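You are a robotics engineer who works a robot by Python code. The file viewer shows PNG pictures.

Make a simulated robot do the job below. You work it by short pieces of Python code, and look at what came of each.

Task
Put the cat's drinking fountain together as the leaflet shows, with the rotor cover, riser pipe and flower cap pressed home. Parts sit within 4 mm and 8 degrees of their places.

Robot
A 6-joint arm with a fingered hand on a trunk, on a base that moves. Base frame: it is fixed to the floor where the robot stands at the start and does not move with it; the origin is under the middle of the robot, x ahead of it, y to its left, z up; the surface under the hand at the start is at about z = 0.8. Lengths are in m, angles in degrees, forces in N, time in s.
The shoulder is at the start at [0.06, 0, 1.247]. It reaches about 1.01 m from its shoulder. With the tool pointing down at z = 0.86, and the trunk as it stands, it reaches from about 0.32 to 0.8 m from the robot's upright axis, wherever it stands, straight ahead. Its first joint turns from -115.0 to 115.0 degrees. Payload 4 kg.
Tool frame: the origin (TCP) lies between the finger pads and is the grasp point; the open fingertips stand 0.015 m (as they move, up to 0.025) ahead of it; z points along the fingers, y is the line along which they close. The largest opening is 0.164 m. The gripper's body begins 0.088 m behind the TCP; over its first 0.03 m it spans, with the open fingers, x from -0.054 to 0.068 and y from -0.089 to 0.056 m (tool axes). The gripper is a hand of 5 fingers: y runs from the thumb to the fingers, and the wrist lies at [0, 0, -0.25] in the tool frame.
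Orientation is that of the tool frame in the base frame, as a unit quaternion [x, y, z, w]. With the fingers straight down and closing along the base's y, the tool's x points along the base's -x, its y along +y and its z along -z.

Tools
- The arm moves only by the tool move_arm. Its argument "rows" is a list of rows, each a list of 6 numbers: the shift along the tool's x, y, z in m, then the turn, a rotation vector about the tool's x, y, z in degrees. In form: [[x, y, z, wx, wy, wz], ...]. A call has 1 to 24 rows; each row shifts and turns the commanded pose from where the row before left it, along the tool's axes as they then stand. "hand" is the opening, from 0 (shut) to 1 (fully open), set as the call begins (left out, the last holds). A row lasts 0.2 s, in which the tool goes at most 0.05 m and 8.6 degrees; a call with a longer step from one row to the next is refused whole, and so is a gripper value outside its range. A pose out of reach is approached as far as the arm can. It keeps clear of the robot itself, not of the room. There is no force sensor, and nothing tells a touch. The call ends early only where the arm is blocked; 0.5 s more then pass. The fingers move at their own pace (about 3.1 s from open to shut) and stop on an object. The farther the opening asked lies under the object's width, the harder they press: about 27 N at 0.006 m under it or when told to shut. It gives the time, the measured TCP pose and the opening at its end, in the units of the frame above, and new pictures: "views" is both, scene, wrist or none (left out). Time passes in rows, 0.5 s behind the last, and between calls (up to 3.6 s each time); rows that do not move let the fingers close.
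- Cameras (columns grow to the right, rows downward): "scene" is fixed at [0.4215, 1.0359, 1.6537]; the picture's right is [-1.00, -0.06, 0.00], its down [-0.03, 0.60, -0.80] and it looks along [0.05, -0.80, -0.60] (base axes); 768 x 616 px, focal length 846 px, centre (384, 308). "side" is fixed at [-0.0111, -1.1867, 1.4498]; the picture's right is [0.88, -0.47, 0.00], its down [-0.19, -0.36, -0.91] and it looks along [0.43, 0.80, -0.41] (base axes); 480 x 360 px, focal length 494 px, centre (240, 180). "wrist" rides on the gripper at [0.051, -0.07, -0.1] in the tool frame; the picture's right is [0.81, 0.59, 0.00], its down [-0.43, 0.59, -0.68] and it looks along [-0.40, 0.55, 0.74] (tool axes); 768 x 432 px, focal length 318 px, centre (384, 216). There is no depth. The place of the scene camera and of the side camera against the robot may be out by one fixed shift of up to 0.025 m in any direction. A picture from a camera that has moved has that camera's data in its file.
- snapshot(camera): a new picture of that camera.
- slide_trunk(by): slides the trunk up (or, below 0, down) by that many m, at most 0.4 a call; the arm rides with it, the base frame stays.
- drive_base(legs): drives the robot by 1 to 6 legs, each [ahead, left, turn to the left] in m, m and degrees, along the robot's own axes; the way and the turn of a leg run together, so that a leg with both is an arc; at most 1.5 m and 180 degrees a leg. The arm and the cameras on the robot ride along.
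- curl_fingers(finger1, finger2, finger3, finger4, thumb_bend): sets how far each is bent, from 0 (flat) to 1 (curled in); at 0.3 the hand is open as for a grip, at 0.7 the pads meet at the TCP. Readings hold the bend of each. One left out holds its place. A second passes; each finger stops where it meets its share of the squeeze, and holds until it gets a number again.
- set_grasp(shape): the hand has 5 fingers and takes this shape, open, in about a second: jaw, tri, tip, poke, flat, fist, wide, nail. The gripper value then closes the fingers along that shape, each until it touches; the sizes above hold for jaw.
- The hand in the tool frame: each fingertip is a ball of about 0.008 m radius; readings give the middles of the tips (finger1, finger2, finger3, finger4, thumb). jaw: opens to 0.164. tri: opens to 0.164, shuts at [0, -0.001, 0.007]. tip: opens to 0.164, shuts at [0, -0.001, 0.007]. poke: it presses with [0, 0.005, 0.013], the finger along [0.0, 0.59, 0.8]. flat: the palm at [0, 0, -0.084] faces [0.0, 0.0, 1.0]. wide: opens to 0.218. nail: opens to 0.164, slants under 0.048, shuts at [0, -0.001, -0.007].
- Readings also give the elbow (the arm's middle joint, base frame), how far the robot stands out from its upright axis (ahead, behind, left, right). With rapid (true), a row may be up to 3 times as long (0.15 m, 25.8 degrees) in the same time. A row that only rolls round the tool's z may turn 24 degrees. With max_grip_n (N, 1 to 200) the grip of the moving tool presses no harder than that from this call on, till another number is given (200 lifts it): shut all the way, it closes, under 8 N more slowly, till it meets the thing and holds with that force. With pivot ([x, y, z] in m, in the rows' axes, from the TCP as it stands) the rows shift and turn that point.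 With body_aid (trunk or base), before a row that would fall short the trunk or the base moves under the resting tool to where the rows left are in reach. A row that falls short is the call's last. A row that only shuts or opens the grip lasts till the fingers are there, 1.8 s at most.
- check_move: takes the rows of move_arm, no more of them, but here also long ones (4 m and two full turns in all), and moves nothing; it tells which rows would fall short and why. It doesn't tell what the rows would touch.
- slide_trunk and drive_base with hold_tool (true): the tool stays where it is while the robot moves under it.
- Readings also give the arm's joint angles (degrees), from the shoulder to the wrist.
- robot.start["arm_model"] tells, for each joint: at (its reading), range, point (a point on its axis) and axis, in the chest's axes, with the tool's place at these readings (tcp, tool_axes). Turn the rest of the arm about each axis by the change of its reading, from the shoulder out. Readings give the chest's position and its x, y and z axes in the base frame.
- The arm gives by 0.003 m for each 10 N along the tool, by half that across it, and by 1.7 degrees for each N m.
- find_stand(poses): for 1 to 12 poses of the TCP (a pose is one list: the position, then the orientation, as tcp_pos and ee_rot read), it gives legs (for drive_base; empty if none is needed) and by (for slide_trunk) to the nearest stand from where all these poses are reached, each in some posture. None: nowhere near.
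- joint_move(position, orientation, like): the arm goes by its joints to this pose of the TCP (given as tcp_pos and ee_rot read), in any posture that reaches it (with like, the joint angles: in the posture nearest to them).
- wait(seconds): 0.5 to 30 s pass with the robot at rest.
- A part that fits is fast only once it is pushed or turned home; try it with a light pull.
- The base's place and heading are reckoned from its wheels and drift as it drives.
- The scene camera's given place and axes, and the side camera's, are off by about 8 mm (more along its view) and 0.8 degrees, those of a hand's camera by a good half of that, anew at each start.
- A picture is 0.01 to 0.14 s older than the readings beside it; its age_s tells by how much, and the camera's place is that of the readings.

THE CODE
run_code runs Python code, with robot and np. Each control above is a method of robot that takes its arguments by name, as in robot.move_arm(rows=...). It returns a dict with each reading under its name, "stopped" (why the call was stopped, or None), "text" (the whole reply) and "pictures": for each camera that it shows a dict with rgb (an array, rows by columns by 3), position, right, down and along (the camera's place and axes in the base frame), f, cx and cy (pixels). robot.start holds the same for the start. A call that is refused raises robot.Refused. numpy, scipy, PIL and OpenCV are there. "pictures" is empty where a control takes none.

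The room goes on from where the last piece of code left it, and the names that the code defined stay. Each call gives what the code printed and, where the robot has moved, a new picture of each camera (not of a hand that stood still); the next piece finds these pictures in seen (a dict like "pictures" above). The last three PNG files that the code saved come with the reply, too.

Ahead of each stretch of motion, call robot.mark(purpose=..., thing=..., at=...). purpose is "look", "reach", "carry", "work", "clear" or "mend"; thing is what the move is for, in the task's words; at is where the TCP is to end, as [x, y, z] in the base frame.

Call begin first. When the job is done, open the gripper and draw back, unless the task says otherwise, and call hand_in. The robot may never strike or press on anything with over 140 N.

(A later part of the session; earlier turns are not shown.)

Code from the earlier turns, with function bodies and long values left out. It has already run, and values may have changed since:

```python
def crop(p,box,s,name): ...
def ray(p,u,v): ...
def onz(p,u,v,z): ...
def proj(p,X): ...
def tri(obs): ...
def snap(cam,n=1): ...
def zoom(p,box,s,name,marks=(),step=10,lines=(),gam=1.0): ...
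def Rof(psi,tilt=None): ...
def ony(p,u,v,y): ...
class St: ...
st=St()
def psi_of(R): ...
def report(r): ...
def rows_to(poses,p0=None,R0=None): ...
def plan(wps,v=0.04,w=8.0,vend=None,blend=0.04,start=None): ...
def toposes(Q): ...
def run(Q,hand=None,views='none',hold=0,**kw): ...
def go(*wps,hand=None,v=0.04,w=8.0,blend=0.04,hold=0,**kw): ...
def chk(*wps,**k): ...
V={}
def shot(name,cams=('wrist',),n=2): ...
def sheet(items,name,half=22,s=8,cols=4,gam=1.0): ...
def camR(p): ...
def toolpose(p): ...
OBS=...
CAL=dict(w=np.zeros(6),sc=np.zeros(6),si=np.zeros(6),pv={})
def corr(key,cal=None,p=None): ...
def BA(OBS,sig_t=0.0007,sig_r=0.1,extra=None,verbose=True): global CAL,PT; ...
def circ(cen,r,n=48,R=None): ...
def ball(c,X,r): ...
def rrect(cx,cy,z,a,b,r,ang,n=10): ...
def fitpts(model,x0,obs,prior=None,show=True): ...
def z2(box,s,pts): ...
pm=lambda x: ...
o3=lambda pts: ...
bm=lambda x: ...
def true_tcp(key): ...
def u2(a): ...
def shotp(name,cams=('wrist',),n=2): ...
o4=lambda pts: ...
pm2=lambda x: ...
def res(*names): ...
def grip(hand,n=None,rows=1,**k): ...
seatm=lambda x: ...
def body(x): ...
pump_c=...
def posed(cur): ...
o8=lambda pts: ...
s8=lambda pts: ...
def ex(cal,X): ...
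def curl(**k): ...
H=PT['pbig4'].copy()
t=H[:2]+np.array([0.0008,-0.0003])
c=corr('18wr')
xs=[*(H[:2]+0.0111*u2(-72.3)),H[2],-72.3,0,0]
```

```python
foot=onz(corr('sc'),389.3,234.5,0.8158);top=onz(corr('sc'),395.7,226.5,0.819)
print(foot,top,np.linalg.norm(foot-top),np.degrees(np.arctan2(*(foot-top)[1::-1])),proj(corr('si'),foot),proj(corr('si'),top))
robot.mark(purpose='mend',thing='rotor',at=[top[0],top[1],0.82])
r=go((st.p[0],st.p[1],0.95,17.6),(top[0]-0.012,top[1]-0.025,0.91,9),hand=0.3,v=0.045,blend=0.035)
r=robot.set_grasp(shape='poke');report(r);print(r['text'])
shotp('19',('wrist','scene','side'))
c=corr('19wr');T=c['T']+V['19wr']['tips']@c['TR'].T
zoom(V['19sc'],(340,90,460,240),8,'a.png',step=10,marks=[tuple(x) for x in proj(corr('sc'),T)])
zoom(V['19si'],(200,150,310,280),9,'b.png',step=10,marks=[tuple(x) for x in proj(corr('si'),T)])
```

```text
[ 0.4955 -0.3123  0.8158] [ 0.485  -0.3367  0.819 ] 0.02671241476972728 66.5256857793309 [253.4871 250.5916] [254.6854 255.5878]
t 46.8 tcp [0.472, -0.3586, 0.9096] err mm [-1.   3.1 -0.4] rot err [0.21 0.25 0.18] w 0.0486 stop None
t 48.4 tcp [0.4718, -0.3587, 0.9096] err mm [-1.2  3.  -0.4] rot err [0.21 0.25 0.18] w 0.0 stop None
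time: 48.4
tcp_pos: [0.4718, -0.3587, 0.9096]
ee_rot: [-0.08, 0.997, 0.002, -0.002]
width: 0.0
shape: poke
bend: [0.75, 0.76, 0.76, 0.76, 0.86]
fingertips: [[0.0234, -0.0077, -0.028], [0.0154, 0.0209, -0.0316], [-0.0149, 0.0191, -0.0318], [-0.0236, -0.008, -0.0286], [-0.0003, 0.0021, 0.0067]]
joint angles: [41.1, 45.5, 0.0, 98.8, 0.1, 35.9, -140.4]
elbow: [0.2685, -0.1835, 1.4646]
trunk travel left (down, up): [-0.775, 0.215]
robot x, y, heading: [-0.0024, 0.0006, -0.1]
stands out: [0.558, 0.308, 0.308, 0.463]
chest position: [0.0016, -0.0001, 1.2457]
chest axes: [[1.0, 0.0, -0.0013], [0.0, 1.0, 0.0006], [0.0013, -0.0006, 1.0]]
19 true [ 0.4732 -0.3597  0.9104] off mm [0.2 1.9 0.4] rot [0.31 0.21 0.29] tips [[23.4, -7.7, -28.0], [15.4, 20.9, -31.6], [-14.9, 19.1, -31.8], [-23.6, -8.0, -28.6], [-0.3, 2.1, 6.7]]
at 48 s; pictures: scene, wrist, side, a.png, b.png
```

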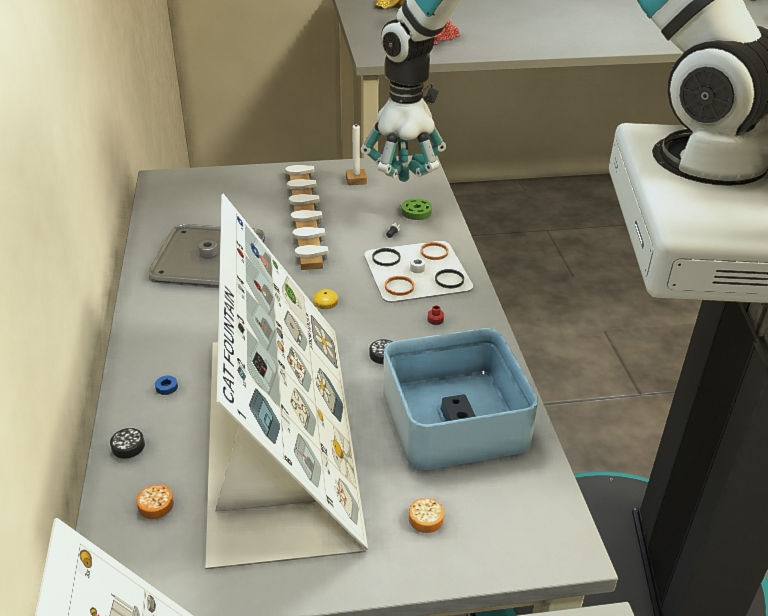

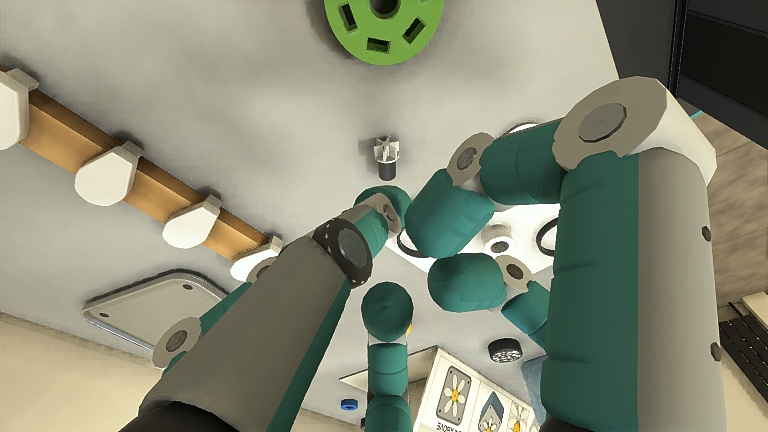

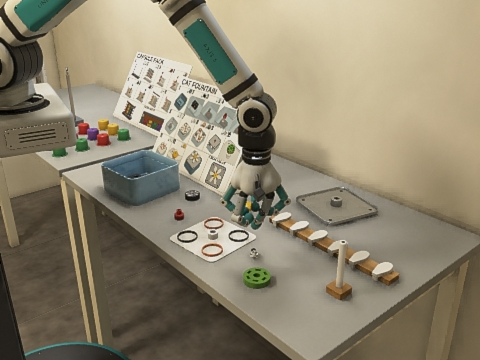

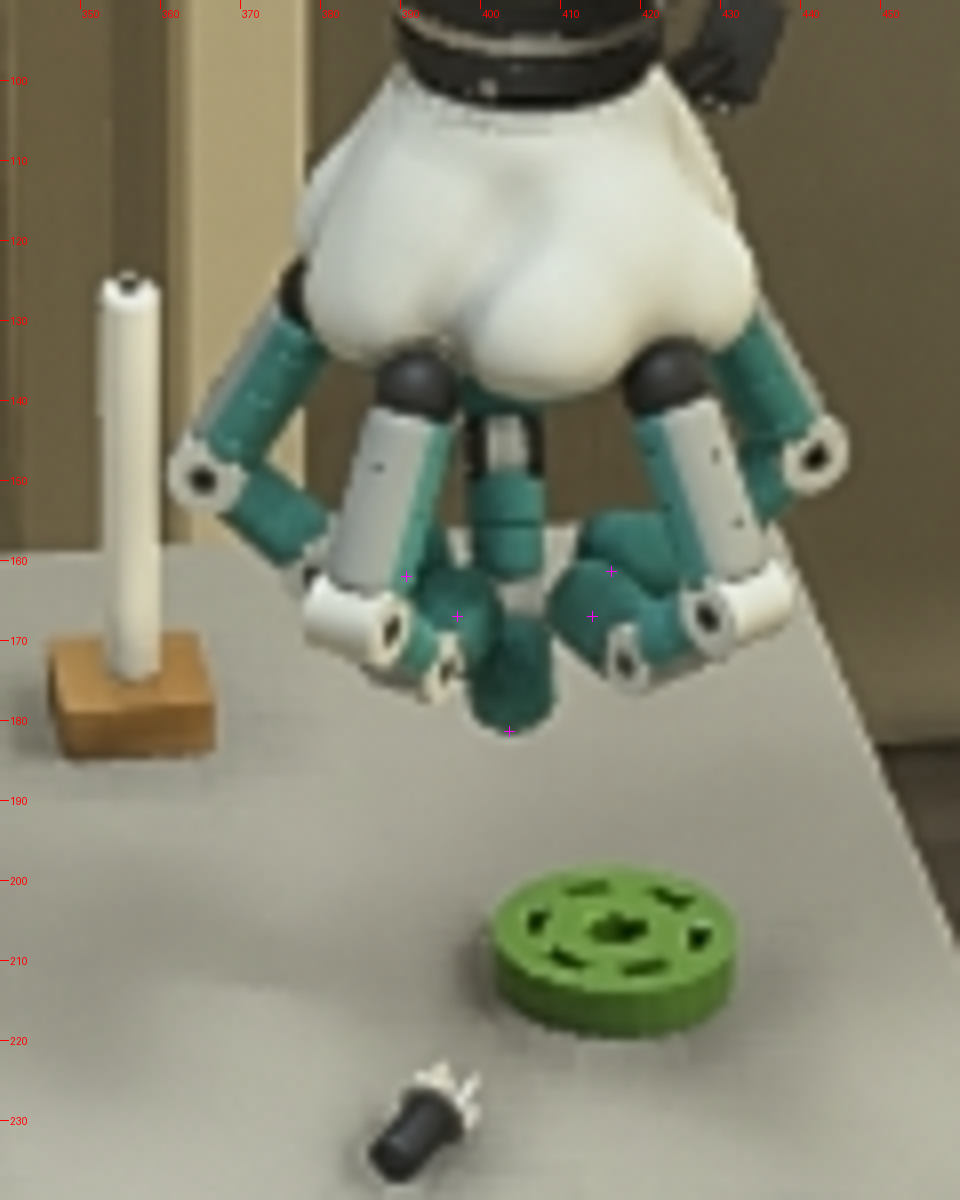

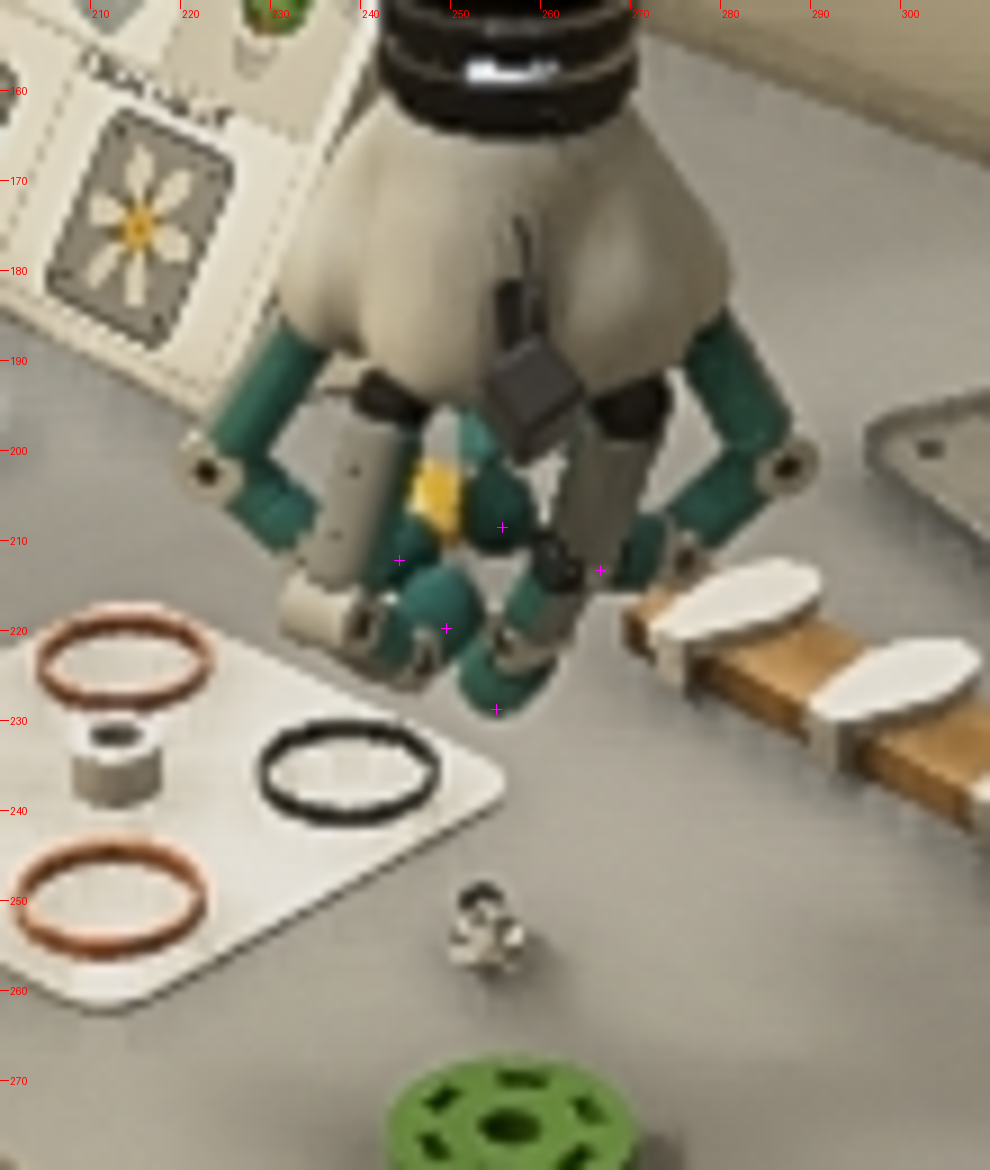

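```python
sheet([('2sc',508,99),('8sc',490,245),('9sc',486,266),('10sc',493,199),('18sc',498,241),('11sc',341,62),('0si',208,44),('11si',293,131),('19si',257,117),('0sc',706,95),('19sc',708,96),('11sc',709,97)],'a.png',gam=0.5)
```

```text
at 48 s; pictures: a.png
```

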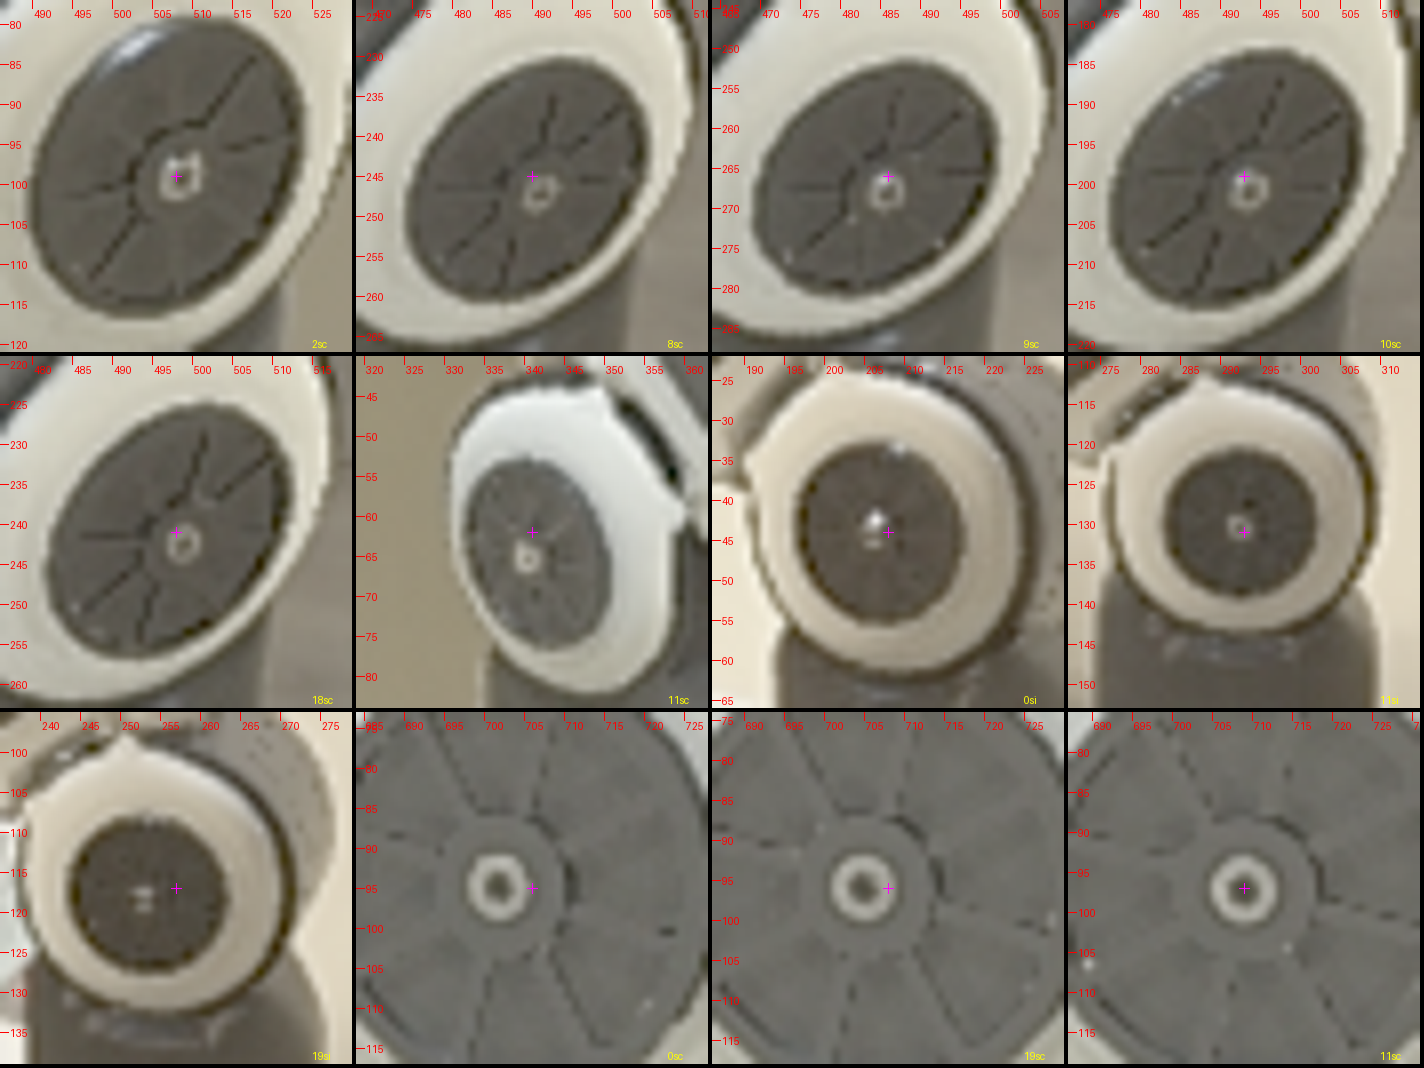

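```python
WD=[('2','sc',508.5,99.2),('8','sc',490.8,247.0),('9','sc',485.8,267.8),('10','sc',493.7,200.6),('18','sc',498.9,242.6),('11','sc',340.3,65.2),('0','si',206.3,43.7),('11','si',292.3,130.3),('19','si',252.9,118.3)]
WDd=[]
for k,cam,u,v in WD:
    p=V[k+'wr'];t,R=toolpose(p);t=(t+p['tcp'])/2;Wp=t-0.2501*R[:,2]
    az=np.arctan2(Wp[1]-0.001,Wp[0]-0.06);a=np.array([-np.sin(az),np.cos(az),0])*(1 if cam=='sc' else -1)
    WDd.append((cam,Wp,a,np.array([u,v])))
def wd_res(cal,ret=False):
    C={k:corr(k,cal) for k in('sc','si')}
    f=lambda s:np.concatenate([proj(C[cam],Wp+s*a)-uv for cam,Wp,a,uv in WDd])
    r0,r1=f(0.04),f(0.045);d=r1-r0;k=-(r0@d)/(d@d)
    return (0.04+0.005*k,r0+k*d) if ret else (r0+k*d)/0.8
print(wd_res(CAL,True))
OBS['rotor'].append(('11wr',389.6,158.5));OBS['yellow'].append(('11wr',437.0,349.6))
ex3=ex
def ex(cal,X): return ex3(cal,X)+list(wd_res(cal))
OBS['yellow'].pop()
BA(OBS,extra=ex,sig_t=0.001,verbose=False)
print(wd_res(CAL,True));res('pbig','pbig4','psm4','rotor','red','blk1','green','tray','pipe','lid','blue','yellow','lBR')
```

```text
(np.float64(0.036413816549414946), array([-2.5606,  3.0391, -2.4225,  1.7427, -0.831 ,  3.0288, -3.1648,  1.8783, -2.4481,  0.9074,  1.8836,  3.6877,  1.9299,  4.8299,  0.0387,  3.2862,  1.0096,
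        3.8046]))
cost 28.25714084146547 270 159
w [-0.09 -1.66  5.85 -0.25 -0.05  0.31] +- [0.71 0.87 1.32 0.14 0.13 0.11]
sc [ 7.2  -6.46 -7.16  0.2   0.75  0.42] +- [2.49 2.04 2.07 0.1  0.11 0.1 ]
si [ 12.58   7.38 -13.88   0.13   0.11   0.25] +- [2.91 2.92 2.42 0.13 0.14 0.13]
0wr [-0.07 -0.07 -0.44 -0.    0.01  0.03]
10wr [-0.96  0.67 -0.33  0.01  0.02  0.  ]
11wr [ 0.   -0.42 -0.25 -0.   -0.    0.  ]
1wr [-0.19 -0.25 -0.03  0.    0.03 -0.02]
2wr [-0.02 -0.56 -0.18 -0.03 -0.03 -0.02]
3wr [-0.36 -0.16 -0.14  0.01 -0.01 -0.02]
4bwr [-1.01 -0.41  0.72 -0.01  0.01 -0.01]
5wr [ 1.28  0.22 -0.13  0.   -0.01  0.  ]
8wr [ 0.61  0.66  0.55  0.01 -0.02  0.02]
(np.float64(0.040394988881983965), array([ 0.1985,  0.0198, -0.2203, -0.1967,  1.2849,  1.2175, -0.8916, -0.3511,  0.0762, -1.087 ,  0.2962,  0.2581,  0.212 ,  0.4014, -0.2024,  0.0682,  0.1588,
        0.3174]))
pbig [0.3077 0.3069 0.827 ] [('3wr', 0.1, -0.2), ('sc', -0.2, -0.1)]
pbig4 [0.3664 0.1867 0.8347] [('10wr', -0.1, -0.0), ('sc', 0.1, -0.0)]
psm4 [0.3749 0.1599 0.8347] [('10wr', 0.1, 0.0), ('sc', -0.2, -0.0)]
rotor [ 0.5573 -0.3608  0.8317] [('0wr', 0.0, 0.0), ('sc', 0.2, 0.2), ('si', 0.3, -0.3), ('11wr', -0.0, -0.0)]
red [ 0.4047 -0.0668  0.8277] [('0wr', -0.1, -0.1), ('1wr', -0.0, 0.3), ('sc', 0.6, -0.1), ('si', -0.1, 0.2)]
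blk1 [0.4835 0.0293 0.8178] [('0wr', -0.1, 0.3), ('1wr', -0.1, -0.1), ('2wr', 0.0, -0.0), ('si', -0.2, -0.1)]
green [ 0.4478 -0.4097  0.8154] [('0wr', 0.0, -0.0), ('sc', -0.1, -0.1), ('si', -0.1, 0.0)]
tray [ 0.4395 -0.2058  0.8217] [('0wr', -0.1, -0.0), ('sc', 0.0, 0.1), ('si', -0.2, -0.1)]
pipe [ 0.5768 -0.5276  0.9243] [('sc', -0.0, -0.0), ('si', -0.0, 0.0)]
lid [ 0.8135 -0.2157  0.8306] [('sc', -0.0, -0.0), ('si', -0.0, 0.0)]
blue [0.7957 0.1293 0.8132] [('0wr', 0.0, -0.0), ('si', 0.0, -0.0), ('sc', -0.0, -0.0)]
yellow [ 0.5896 -0.1015  0.8206] [('0wr', -0.1, 0.0), ('1wr', 0.1, -0.1), ('sc', -0.1, -0.1), ('si', -0.1, 0.0)]
lBR [ 0.5644 -0.0154  0.8074] [('0wr', 0.3, 0.1), ('1wr', -0.2, -0.1), ('2wr', 0.1, 0.1), ('si', 0.2, 0.1)]
at 48 s; pictures: none, as the robot has not moved
```

```python
ims=[]
for k,box in (('3wr',(220,50,560,330)),('19wr',(300,100,560,350))):
    c=corr(k);T=c['T']+V[k]['tips']@c['TR'].T
    zoom(V[k],box,4,'a.png' if k=='3wr' else 'b.png',lines=[ball(c,t,0.008) for t in T],step=20)
zoom(V['19wr'],(360,125,415,190),16,'c.png',step=5,gam=.7)
```

```text
at 48 s; pictures: a.png, b.png, c.png
```

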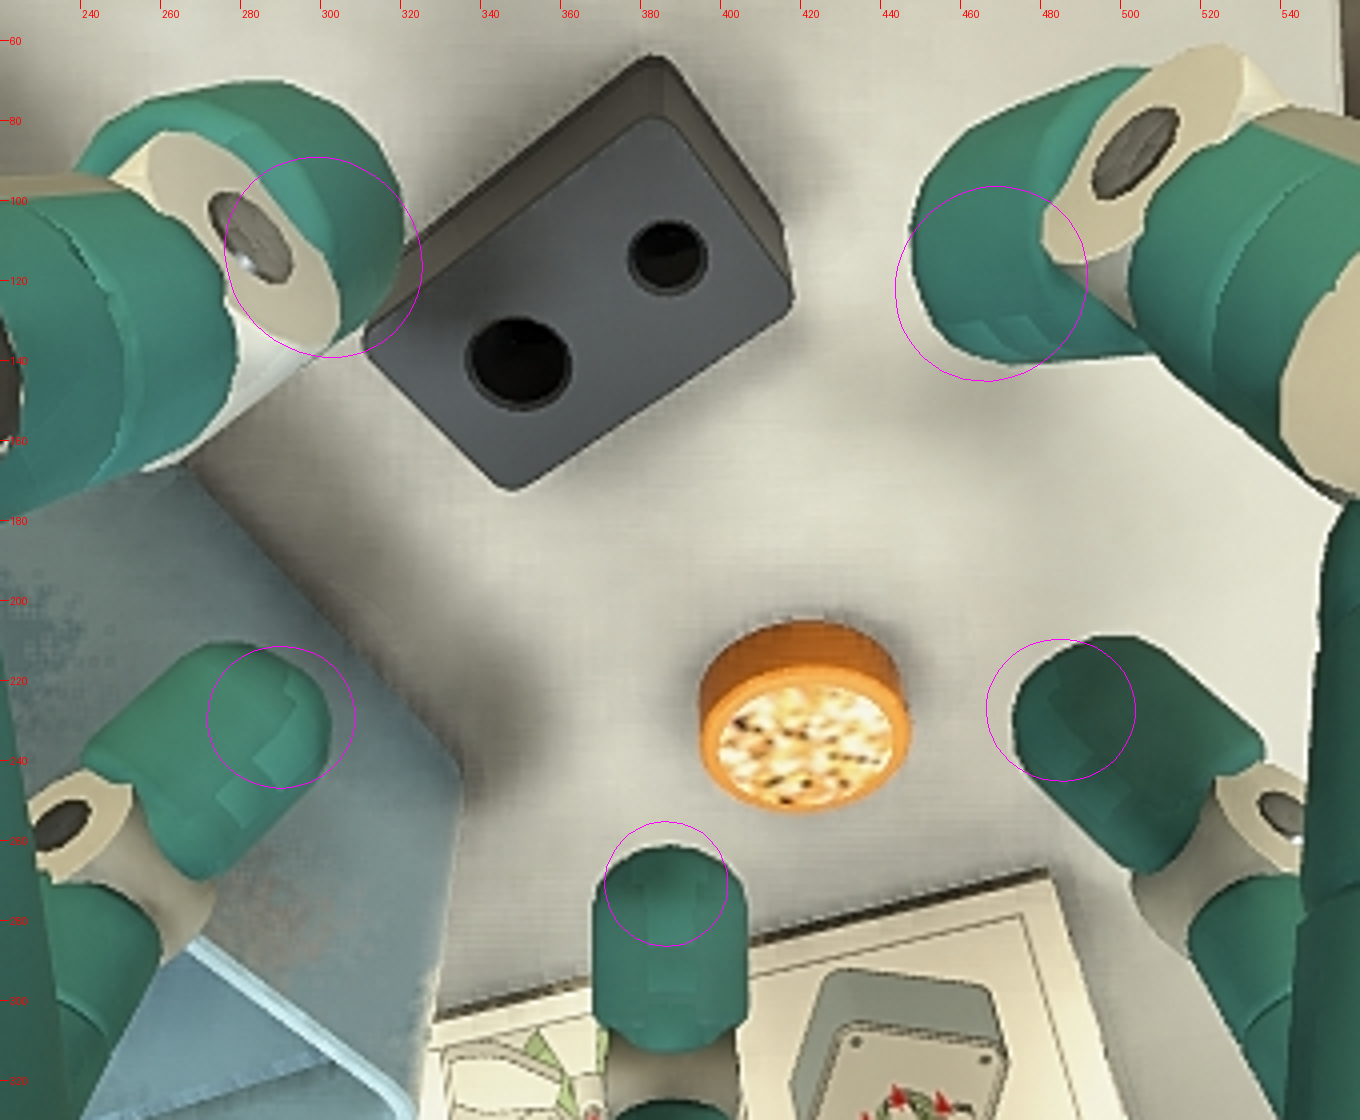

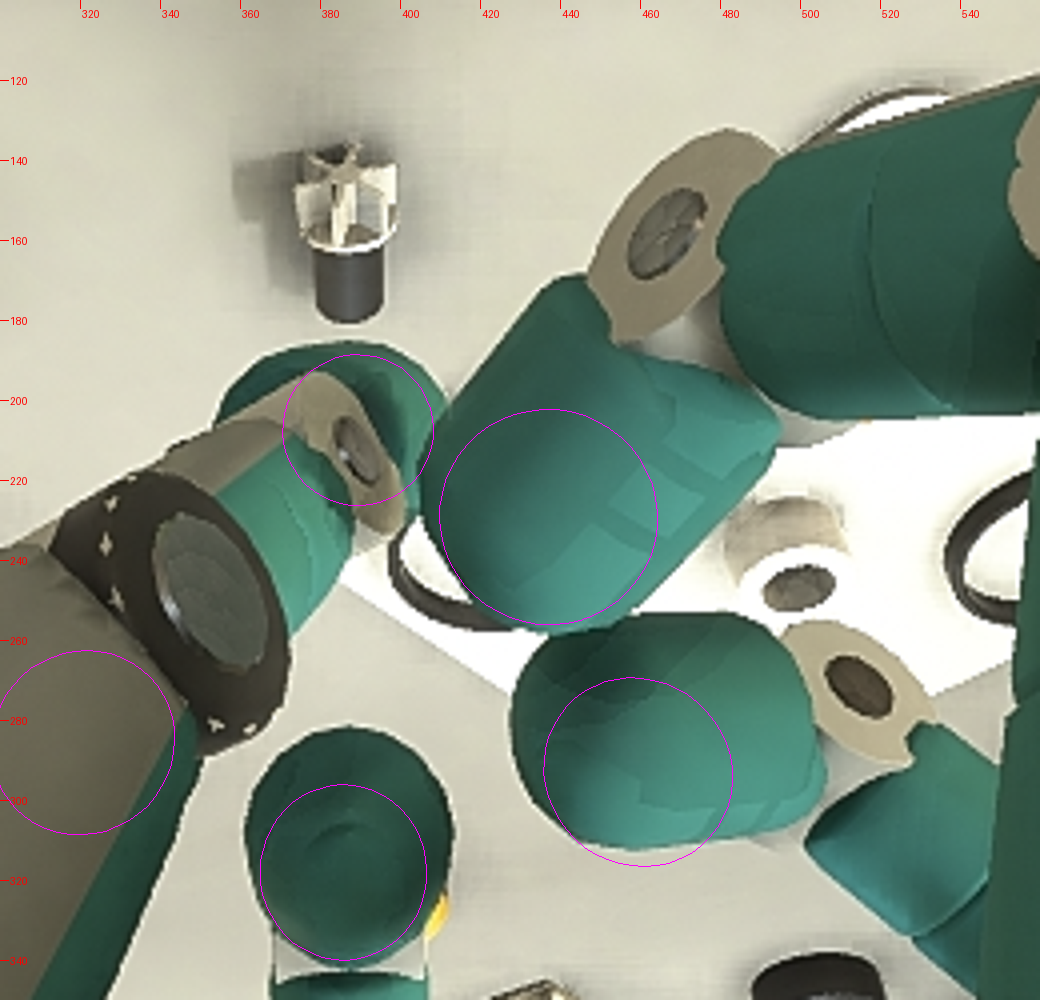

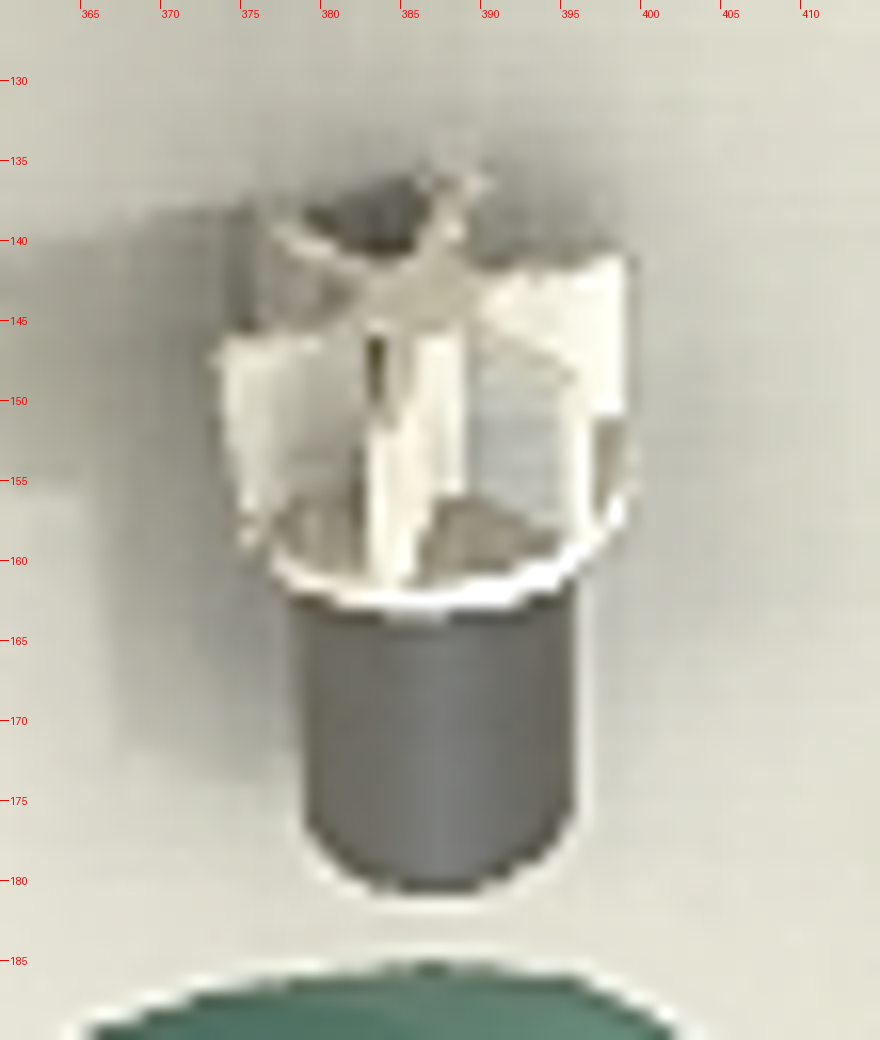

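```python
ZT=0.8027
c=corr('19wr')
rt=onz(c,386.2,143.6,ZT+0.0095);rd=onz(c,386.6,155.7,ZT+0.0086);rf=onz(c,387.4,174.5,ZT+0.0063)
print(rt,rd,rf,np.linalg.norm(rt-rd),np.linalg.norm(rf-rd),np.degrees(np.arctan2(*(rf-rt)[1::-1])))
print(onz(corr('sc'),389.3,234.5,ZT+0.0063),onz(corr('sc'),395.7,226.5,ZT+0.0095))
r=curl(finger2=0.57,thumb_bend=0.57)
def lean(az,a): return list(a*u2(az+90))   # tilt vector: top of the hand leans toward azimuth az
A=np.degrees(np.arctan2(*(rf-rt)[1::-1]))
psi=A+180-18-360
print(A,psi,Rof(psi,lean(A+180,30)+[0]).apply([0,0,-1]))
chk((0.475,-0.35,0.88,psi,*lean(A+180,30)),(0.485,-0.335,0.82,psi,*lean(A+180,30)))
```

```text
[ 0.4835 -0.3375  0.8122] [ 0.4879 -0.3283  0.8113] [ 0.4953 -0.312   0.809 ] 0.01022448875579135 0.018024641632430588 65.16721813004526
[ 0.4956 -0.3112  0.809 ] [ 0.485  -0.3354  0.8122]
t 49.7 tcp [0.4718, -0.3587, 0.9095] err mm [-1.2  3.  -0.5] rot err [0.21 0.25 0.18] w 0.0351 stop None
tips [[26.6, -7.2, -31.7], [12.2, 15.4, -28.1], [-15.5, 21.9, -31.0], [-25.6, -7.6, -31.9], [-0.5, -13.4, 10.9]] [0.75, 0.78, 0.75, 0.75, 0.78]
65.16721813004526 -132.83278186995474 [-0.21   -0.4538  0.866 ]
21 every row is in reach
fingertips at the last pose, as now bent (base frame): [[0.488, -0.327, 0.862], [0.497, -0.349, 0.848], [0.485, -0.372, 0.836], [0.456, -0.359, 0.837], [0.477, -0.32, 0.813]]
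at 50 s; pictures: scene, wrist, side
```

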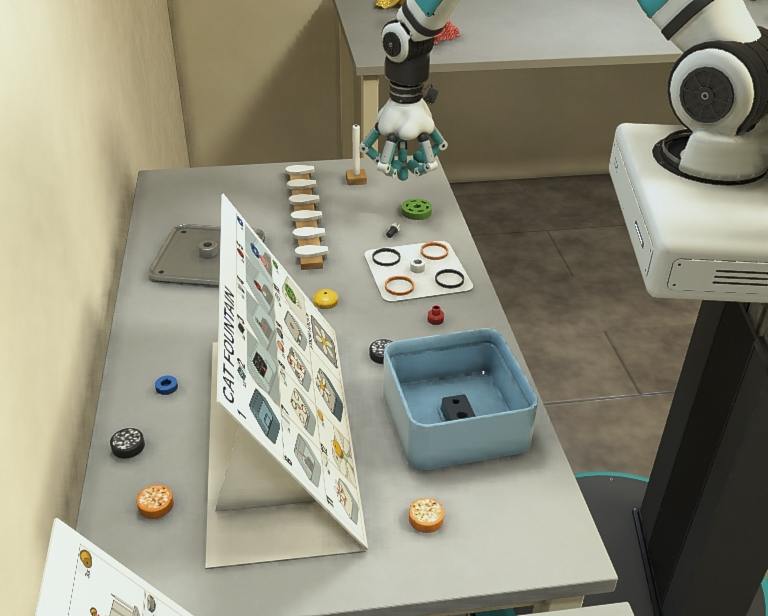

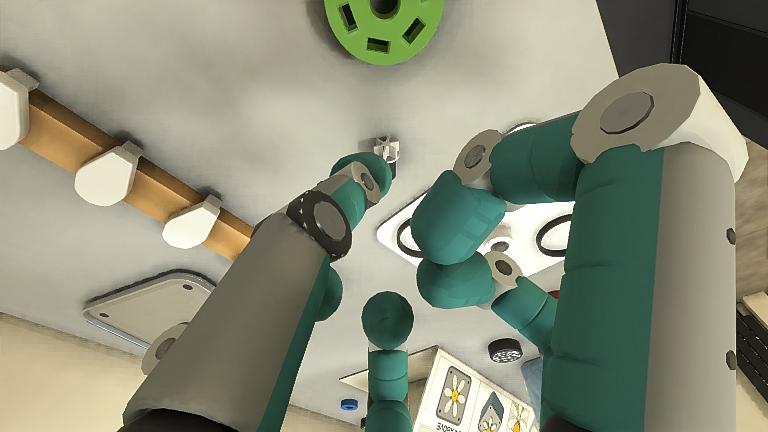

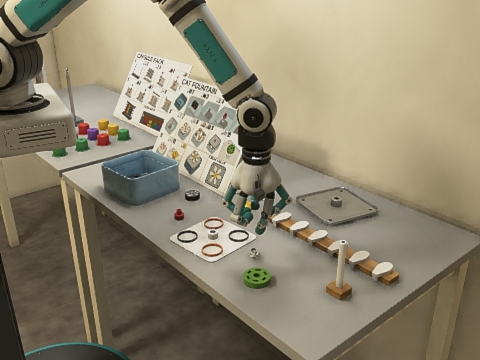

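```python
ax=(rf-rt)/np.linalg.norm(rf-rt);PP=rt+0.006*ax
pin=np.array([0.00455,-0.0015,0.0065])
L30=lean(A+180,30);R30=Rof(psi,L30+[0])
tg=PP-R30.apply(pin);pre=tg-R30.apply([0,0,0.045])
print(tg,pre)
r=go((pre[0],pre[1],0.885,psi+15,*np.array(L30)*0.8),(*pre,psi,*L30),blend=0.01,w=8.3,v=0.02,max_grip_n=12)
print(r['text'])
shotp('20',('wrist','scene','side'))
c=corr('20wr');T=c['T']+V['20wr']['tips']@c['TR'].T
zoom(V['20wr'],(280,60,540,330),4,'a.png',lines=[ball(c,t,0.008) for t in T],step=20,marks=[proj(c,x) for x in (rt,rf,PP)])
zoom(V['20sc'],(350,130,480,260),8,'b.png',step=10)
zoom(V['20si'],(200,180,320,300),8,'c.png',step=10)
```

```text
[ 0.483  -0.3388  0.8148] [ 0.4735 -0.3592  0.8537]
t 54.0 tcp [0.4724, -0.3585, 0.8547] err mm [-1.1  0.7  1. ] rot err [ 0.01  0.12 -0.16] w 0.0388 stop None
time: 54.0
tcp_pos: [0.4724, -0.3585, 0.8547]
ee_rot: [0.886, 0.385, 0.193, -0.172]
width: 0.0388
shape: fingers
bend: [0.75, 0.65, 0.75, 0.75, 0.57]
fingertips: [[0.0266, -0.0072, -0.0317], [0.0155, 0.0212, -0.0031], [-0.0155, 0.0219, -0.031], [-0.0256, -0.0076, -0.0319], [-0.0003, -0.0355, 0.0061]]
joint angles: [52.6, 61.5, 0.0, 83.6, 32.8, 54.8, -33.6]
elbow: [0.2593, -0.2591, 1.38]
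joints allow a turn about the tool's z of: [200.0, -130.0]
trunk travel left (down, up): [-0.775, 0.215]
robot x, y, heading: [-0.0024, 0.0006, -0.1]
stands out: [0.54, 0.308, 0.308, 0.529]
chest position: [0.0013, -0.0009, 1.247]
chest axes: [[1.0, 0.0, -0.0012], [0.0, 1.0, 0.0011], [0.0012, -0.0011, 1.0]]
20 true [ 0.4727 -0.3575  0.8553] off mm [-0.8  1.7  1.6] rot [ 0.05  0.03 -0.  ] tips [[26.6, -7.2, -31.7], [15.5, 21.2, -3.1], [-15.5, 21.9, -31.0], [-25.6, -7.6, -31.9], [-0.3, -35.5, 6.1]]
at 54 s; pictures: scene, wrist, side, a.png, b.png, c.png
```

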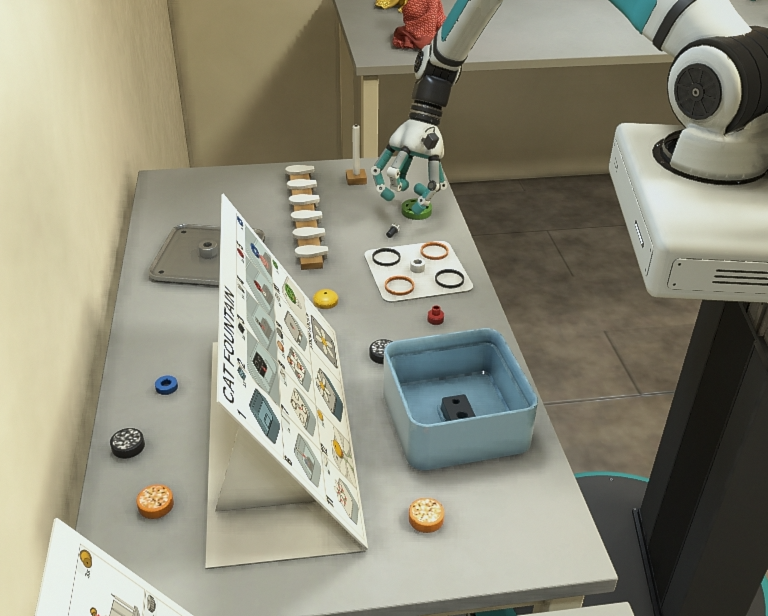

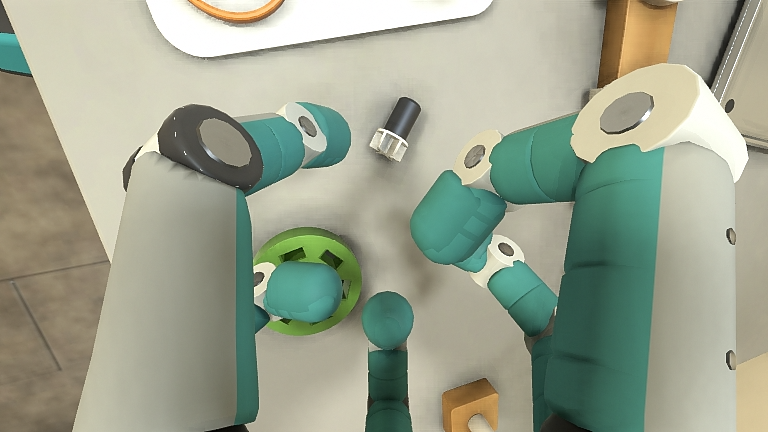

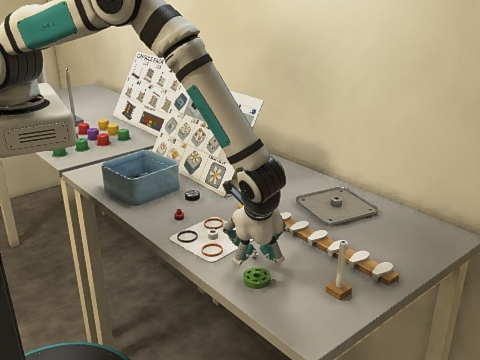

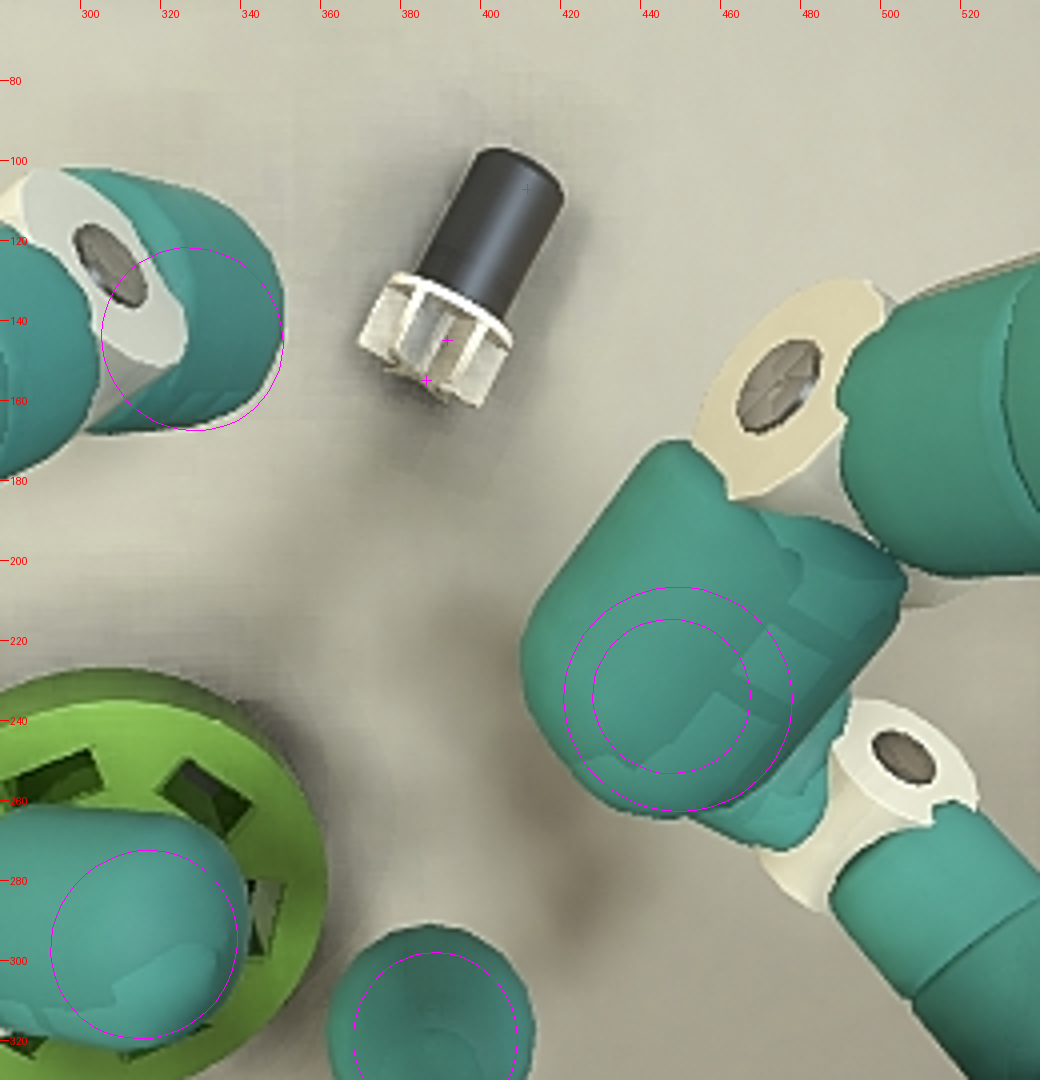

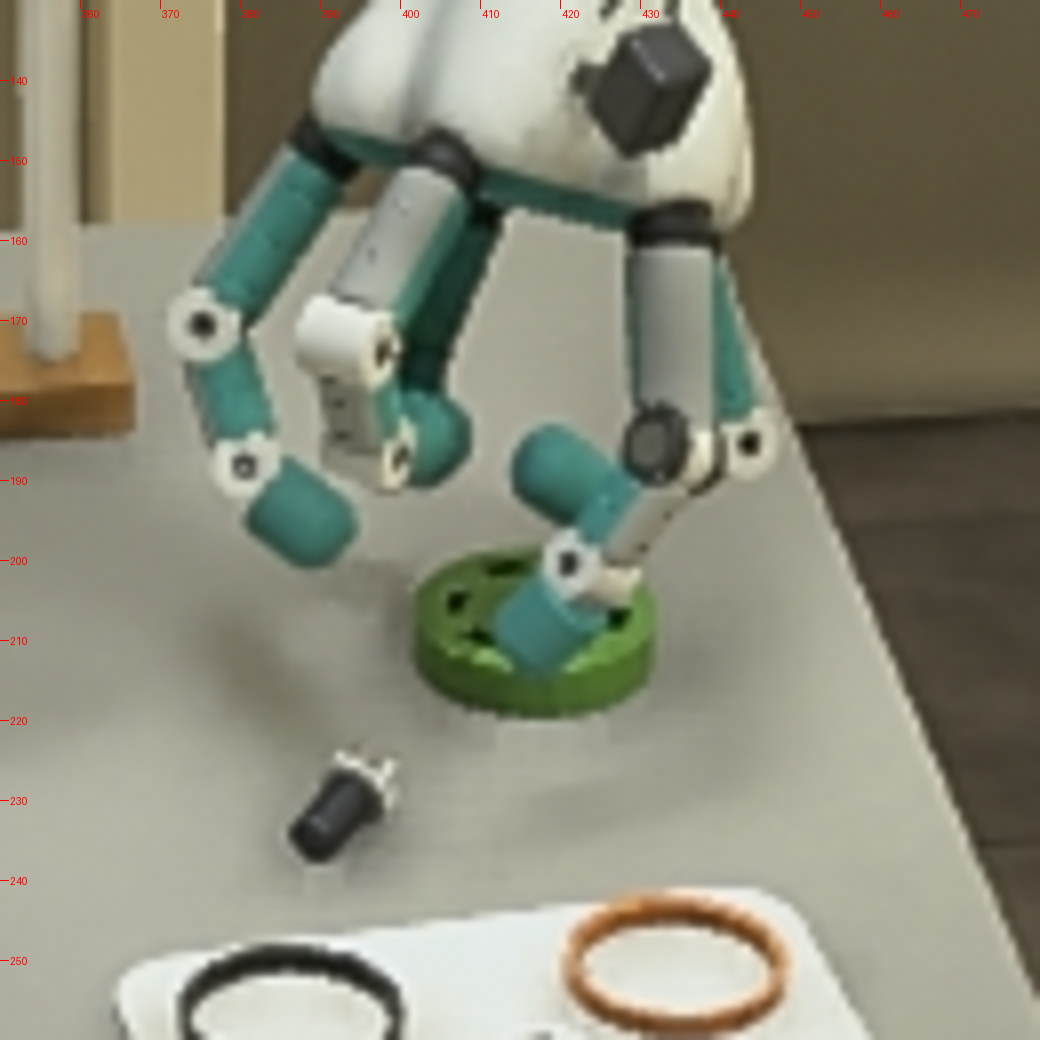

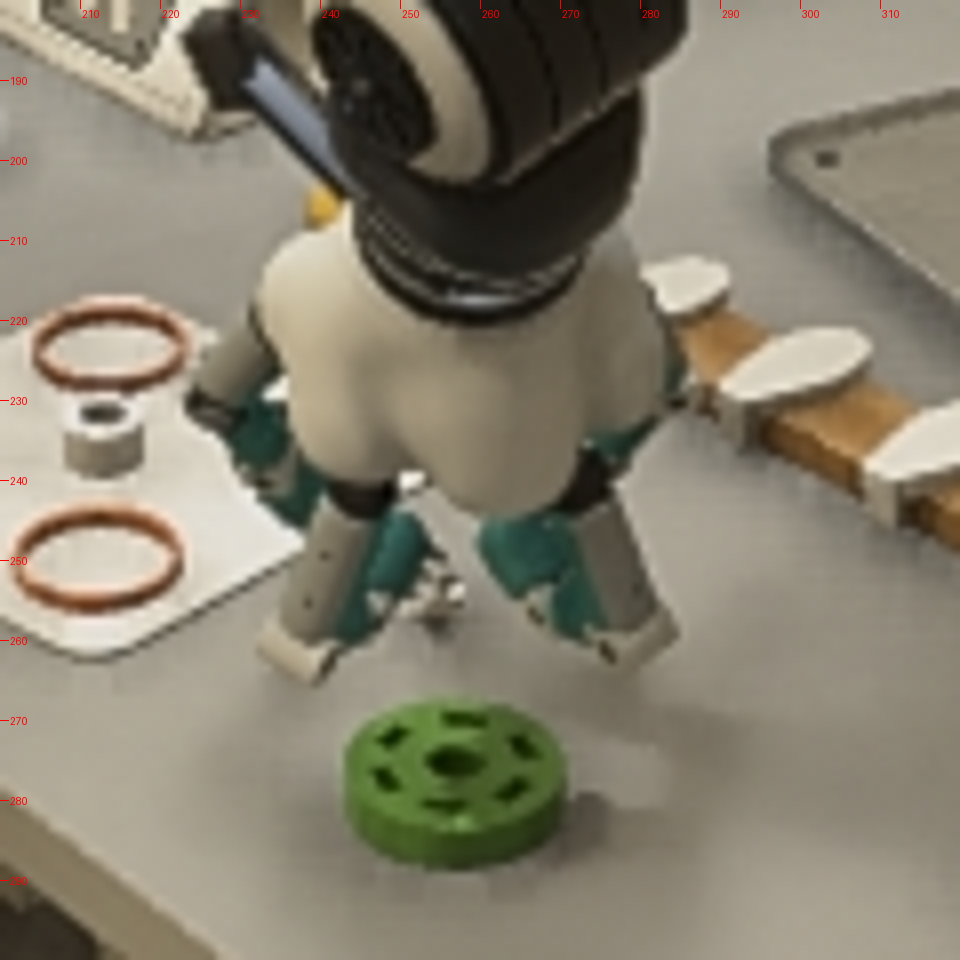

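```python
c=corr('20wr');print(onz(c,385.0,154.3,ZT+0.0095))
off=np.array([-0.0004,0.0015,0.001])
p1=tg-off-R30.apply([0,0,0.012])
r=go((*p1,psi,*L30),v=0.005)
shotp('21',('wrist','scene','side'));print(r['bend'])
c=corr('21wr');T=c['T']+V['21wr']['tips']@c['TR'].T
zoom(V['21wr'],(280,80,500,290),5,'a.png',lines=[ball(c,t,0.008) for t in T[[1,4]]],step=20,marks=[proj(c,x) for x in (rt,rf,PP)])
zoom(V['21sc'],(350,150,460,260),8,'b.png',step=10)
print(T)
```

```text
[ 0.4826 -0.3371  0.8122]
t 56.3 tcp [0.4805, -0.3456, 0.8246] err mm [-0.3  0.1  0.5] rot err [-0.01  0.05  0.08] w 0.035 stop None
21 true [ 0.4807 -0.3438  0.8261] off mm [-0.2  2.   1.9] rot [-0.04  0.18  0.18] tips [[26.6, -7.2, -31.7], [21.4, 29.0, 5.7], [-15.5, 21.9, -31.0], [-25.6, -7.6, -31.9], [0.1, -31.7, 3.4]]
[0.75, 0.56, 0.75, 0.75, 0.56]
[[ 0.4854 -0.337   0.8673]
 [ 0.5171 -0.3465  0.8267]
 [ 0.4811 -0.3815  0.8422]
 [ 0.4524 -0.3692  0.8428]
 [ 0.4576 -0.3219  0.8281]]
at 56 s; pictures: scene, wrist, side, a.png, b.png
```

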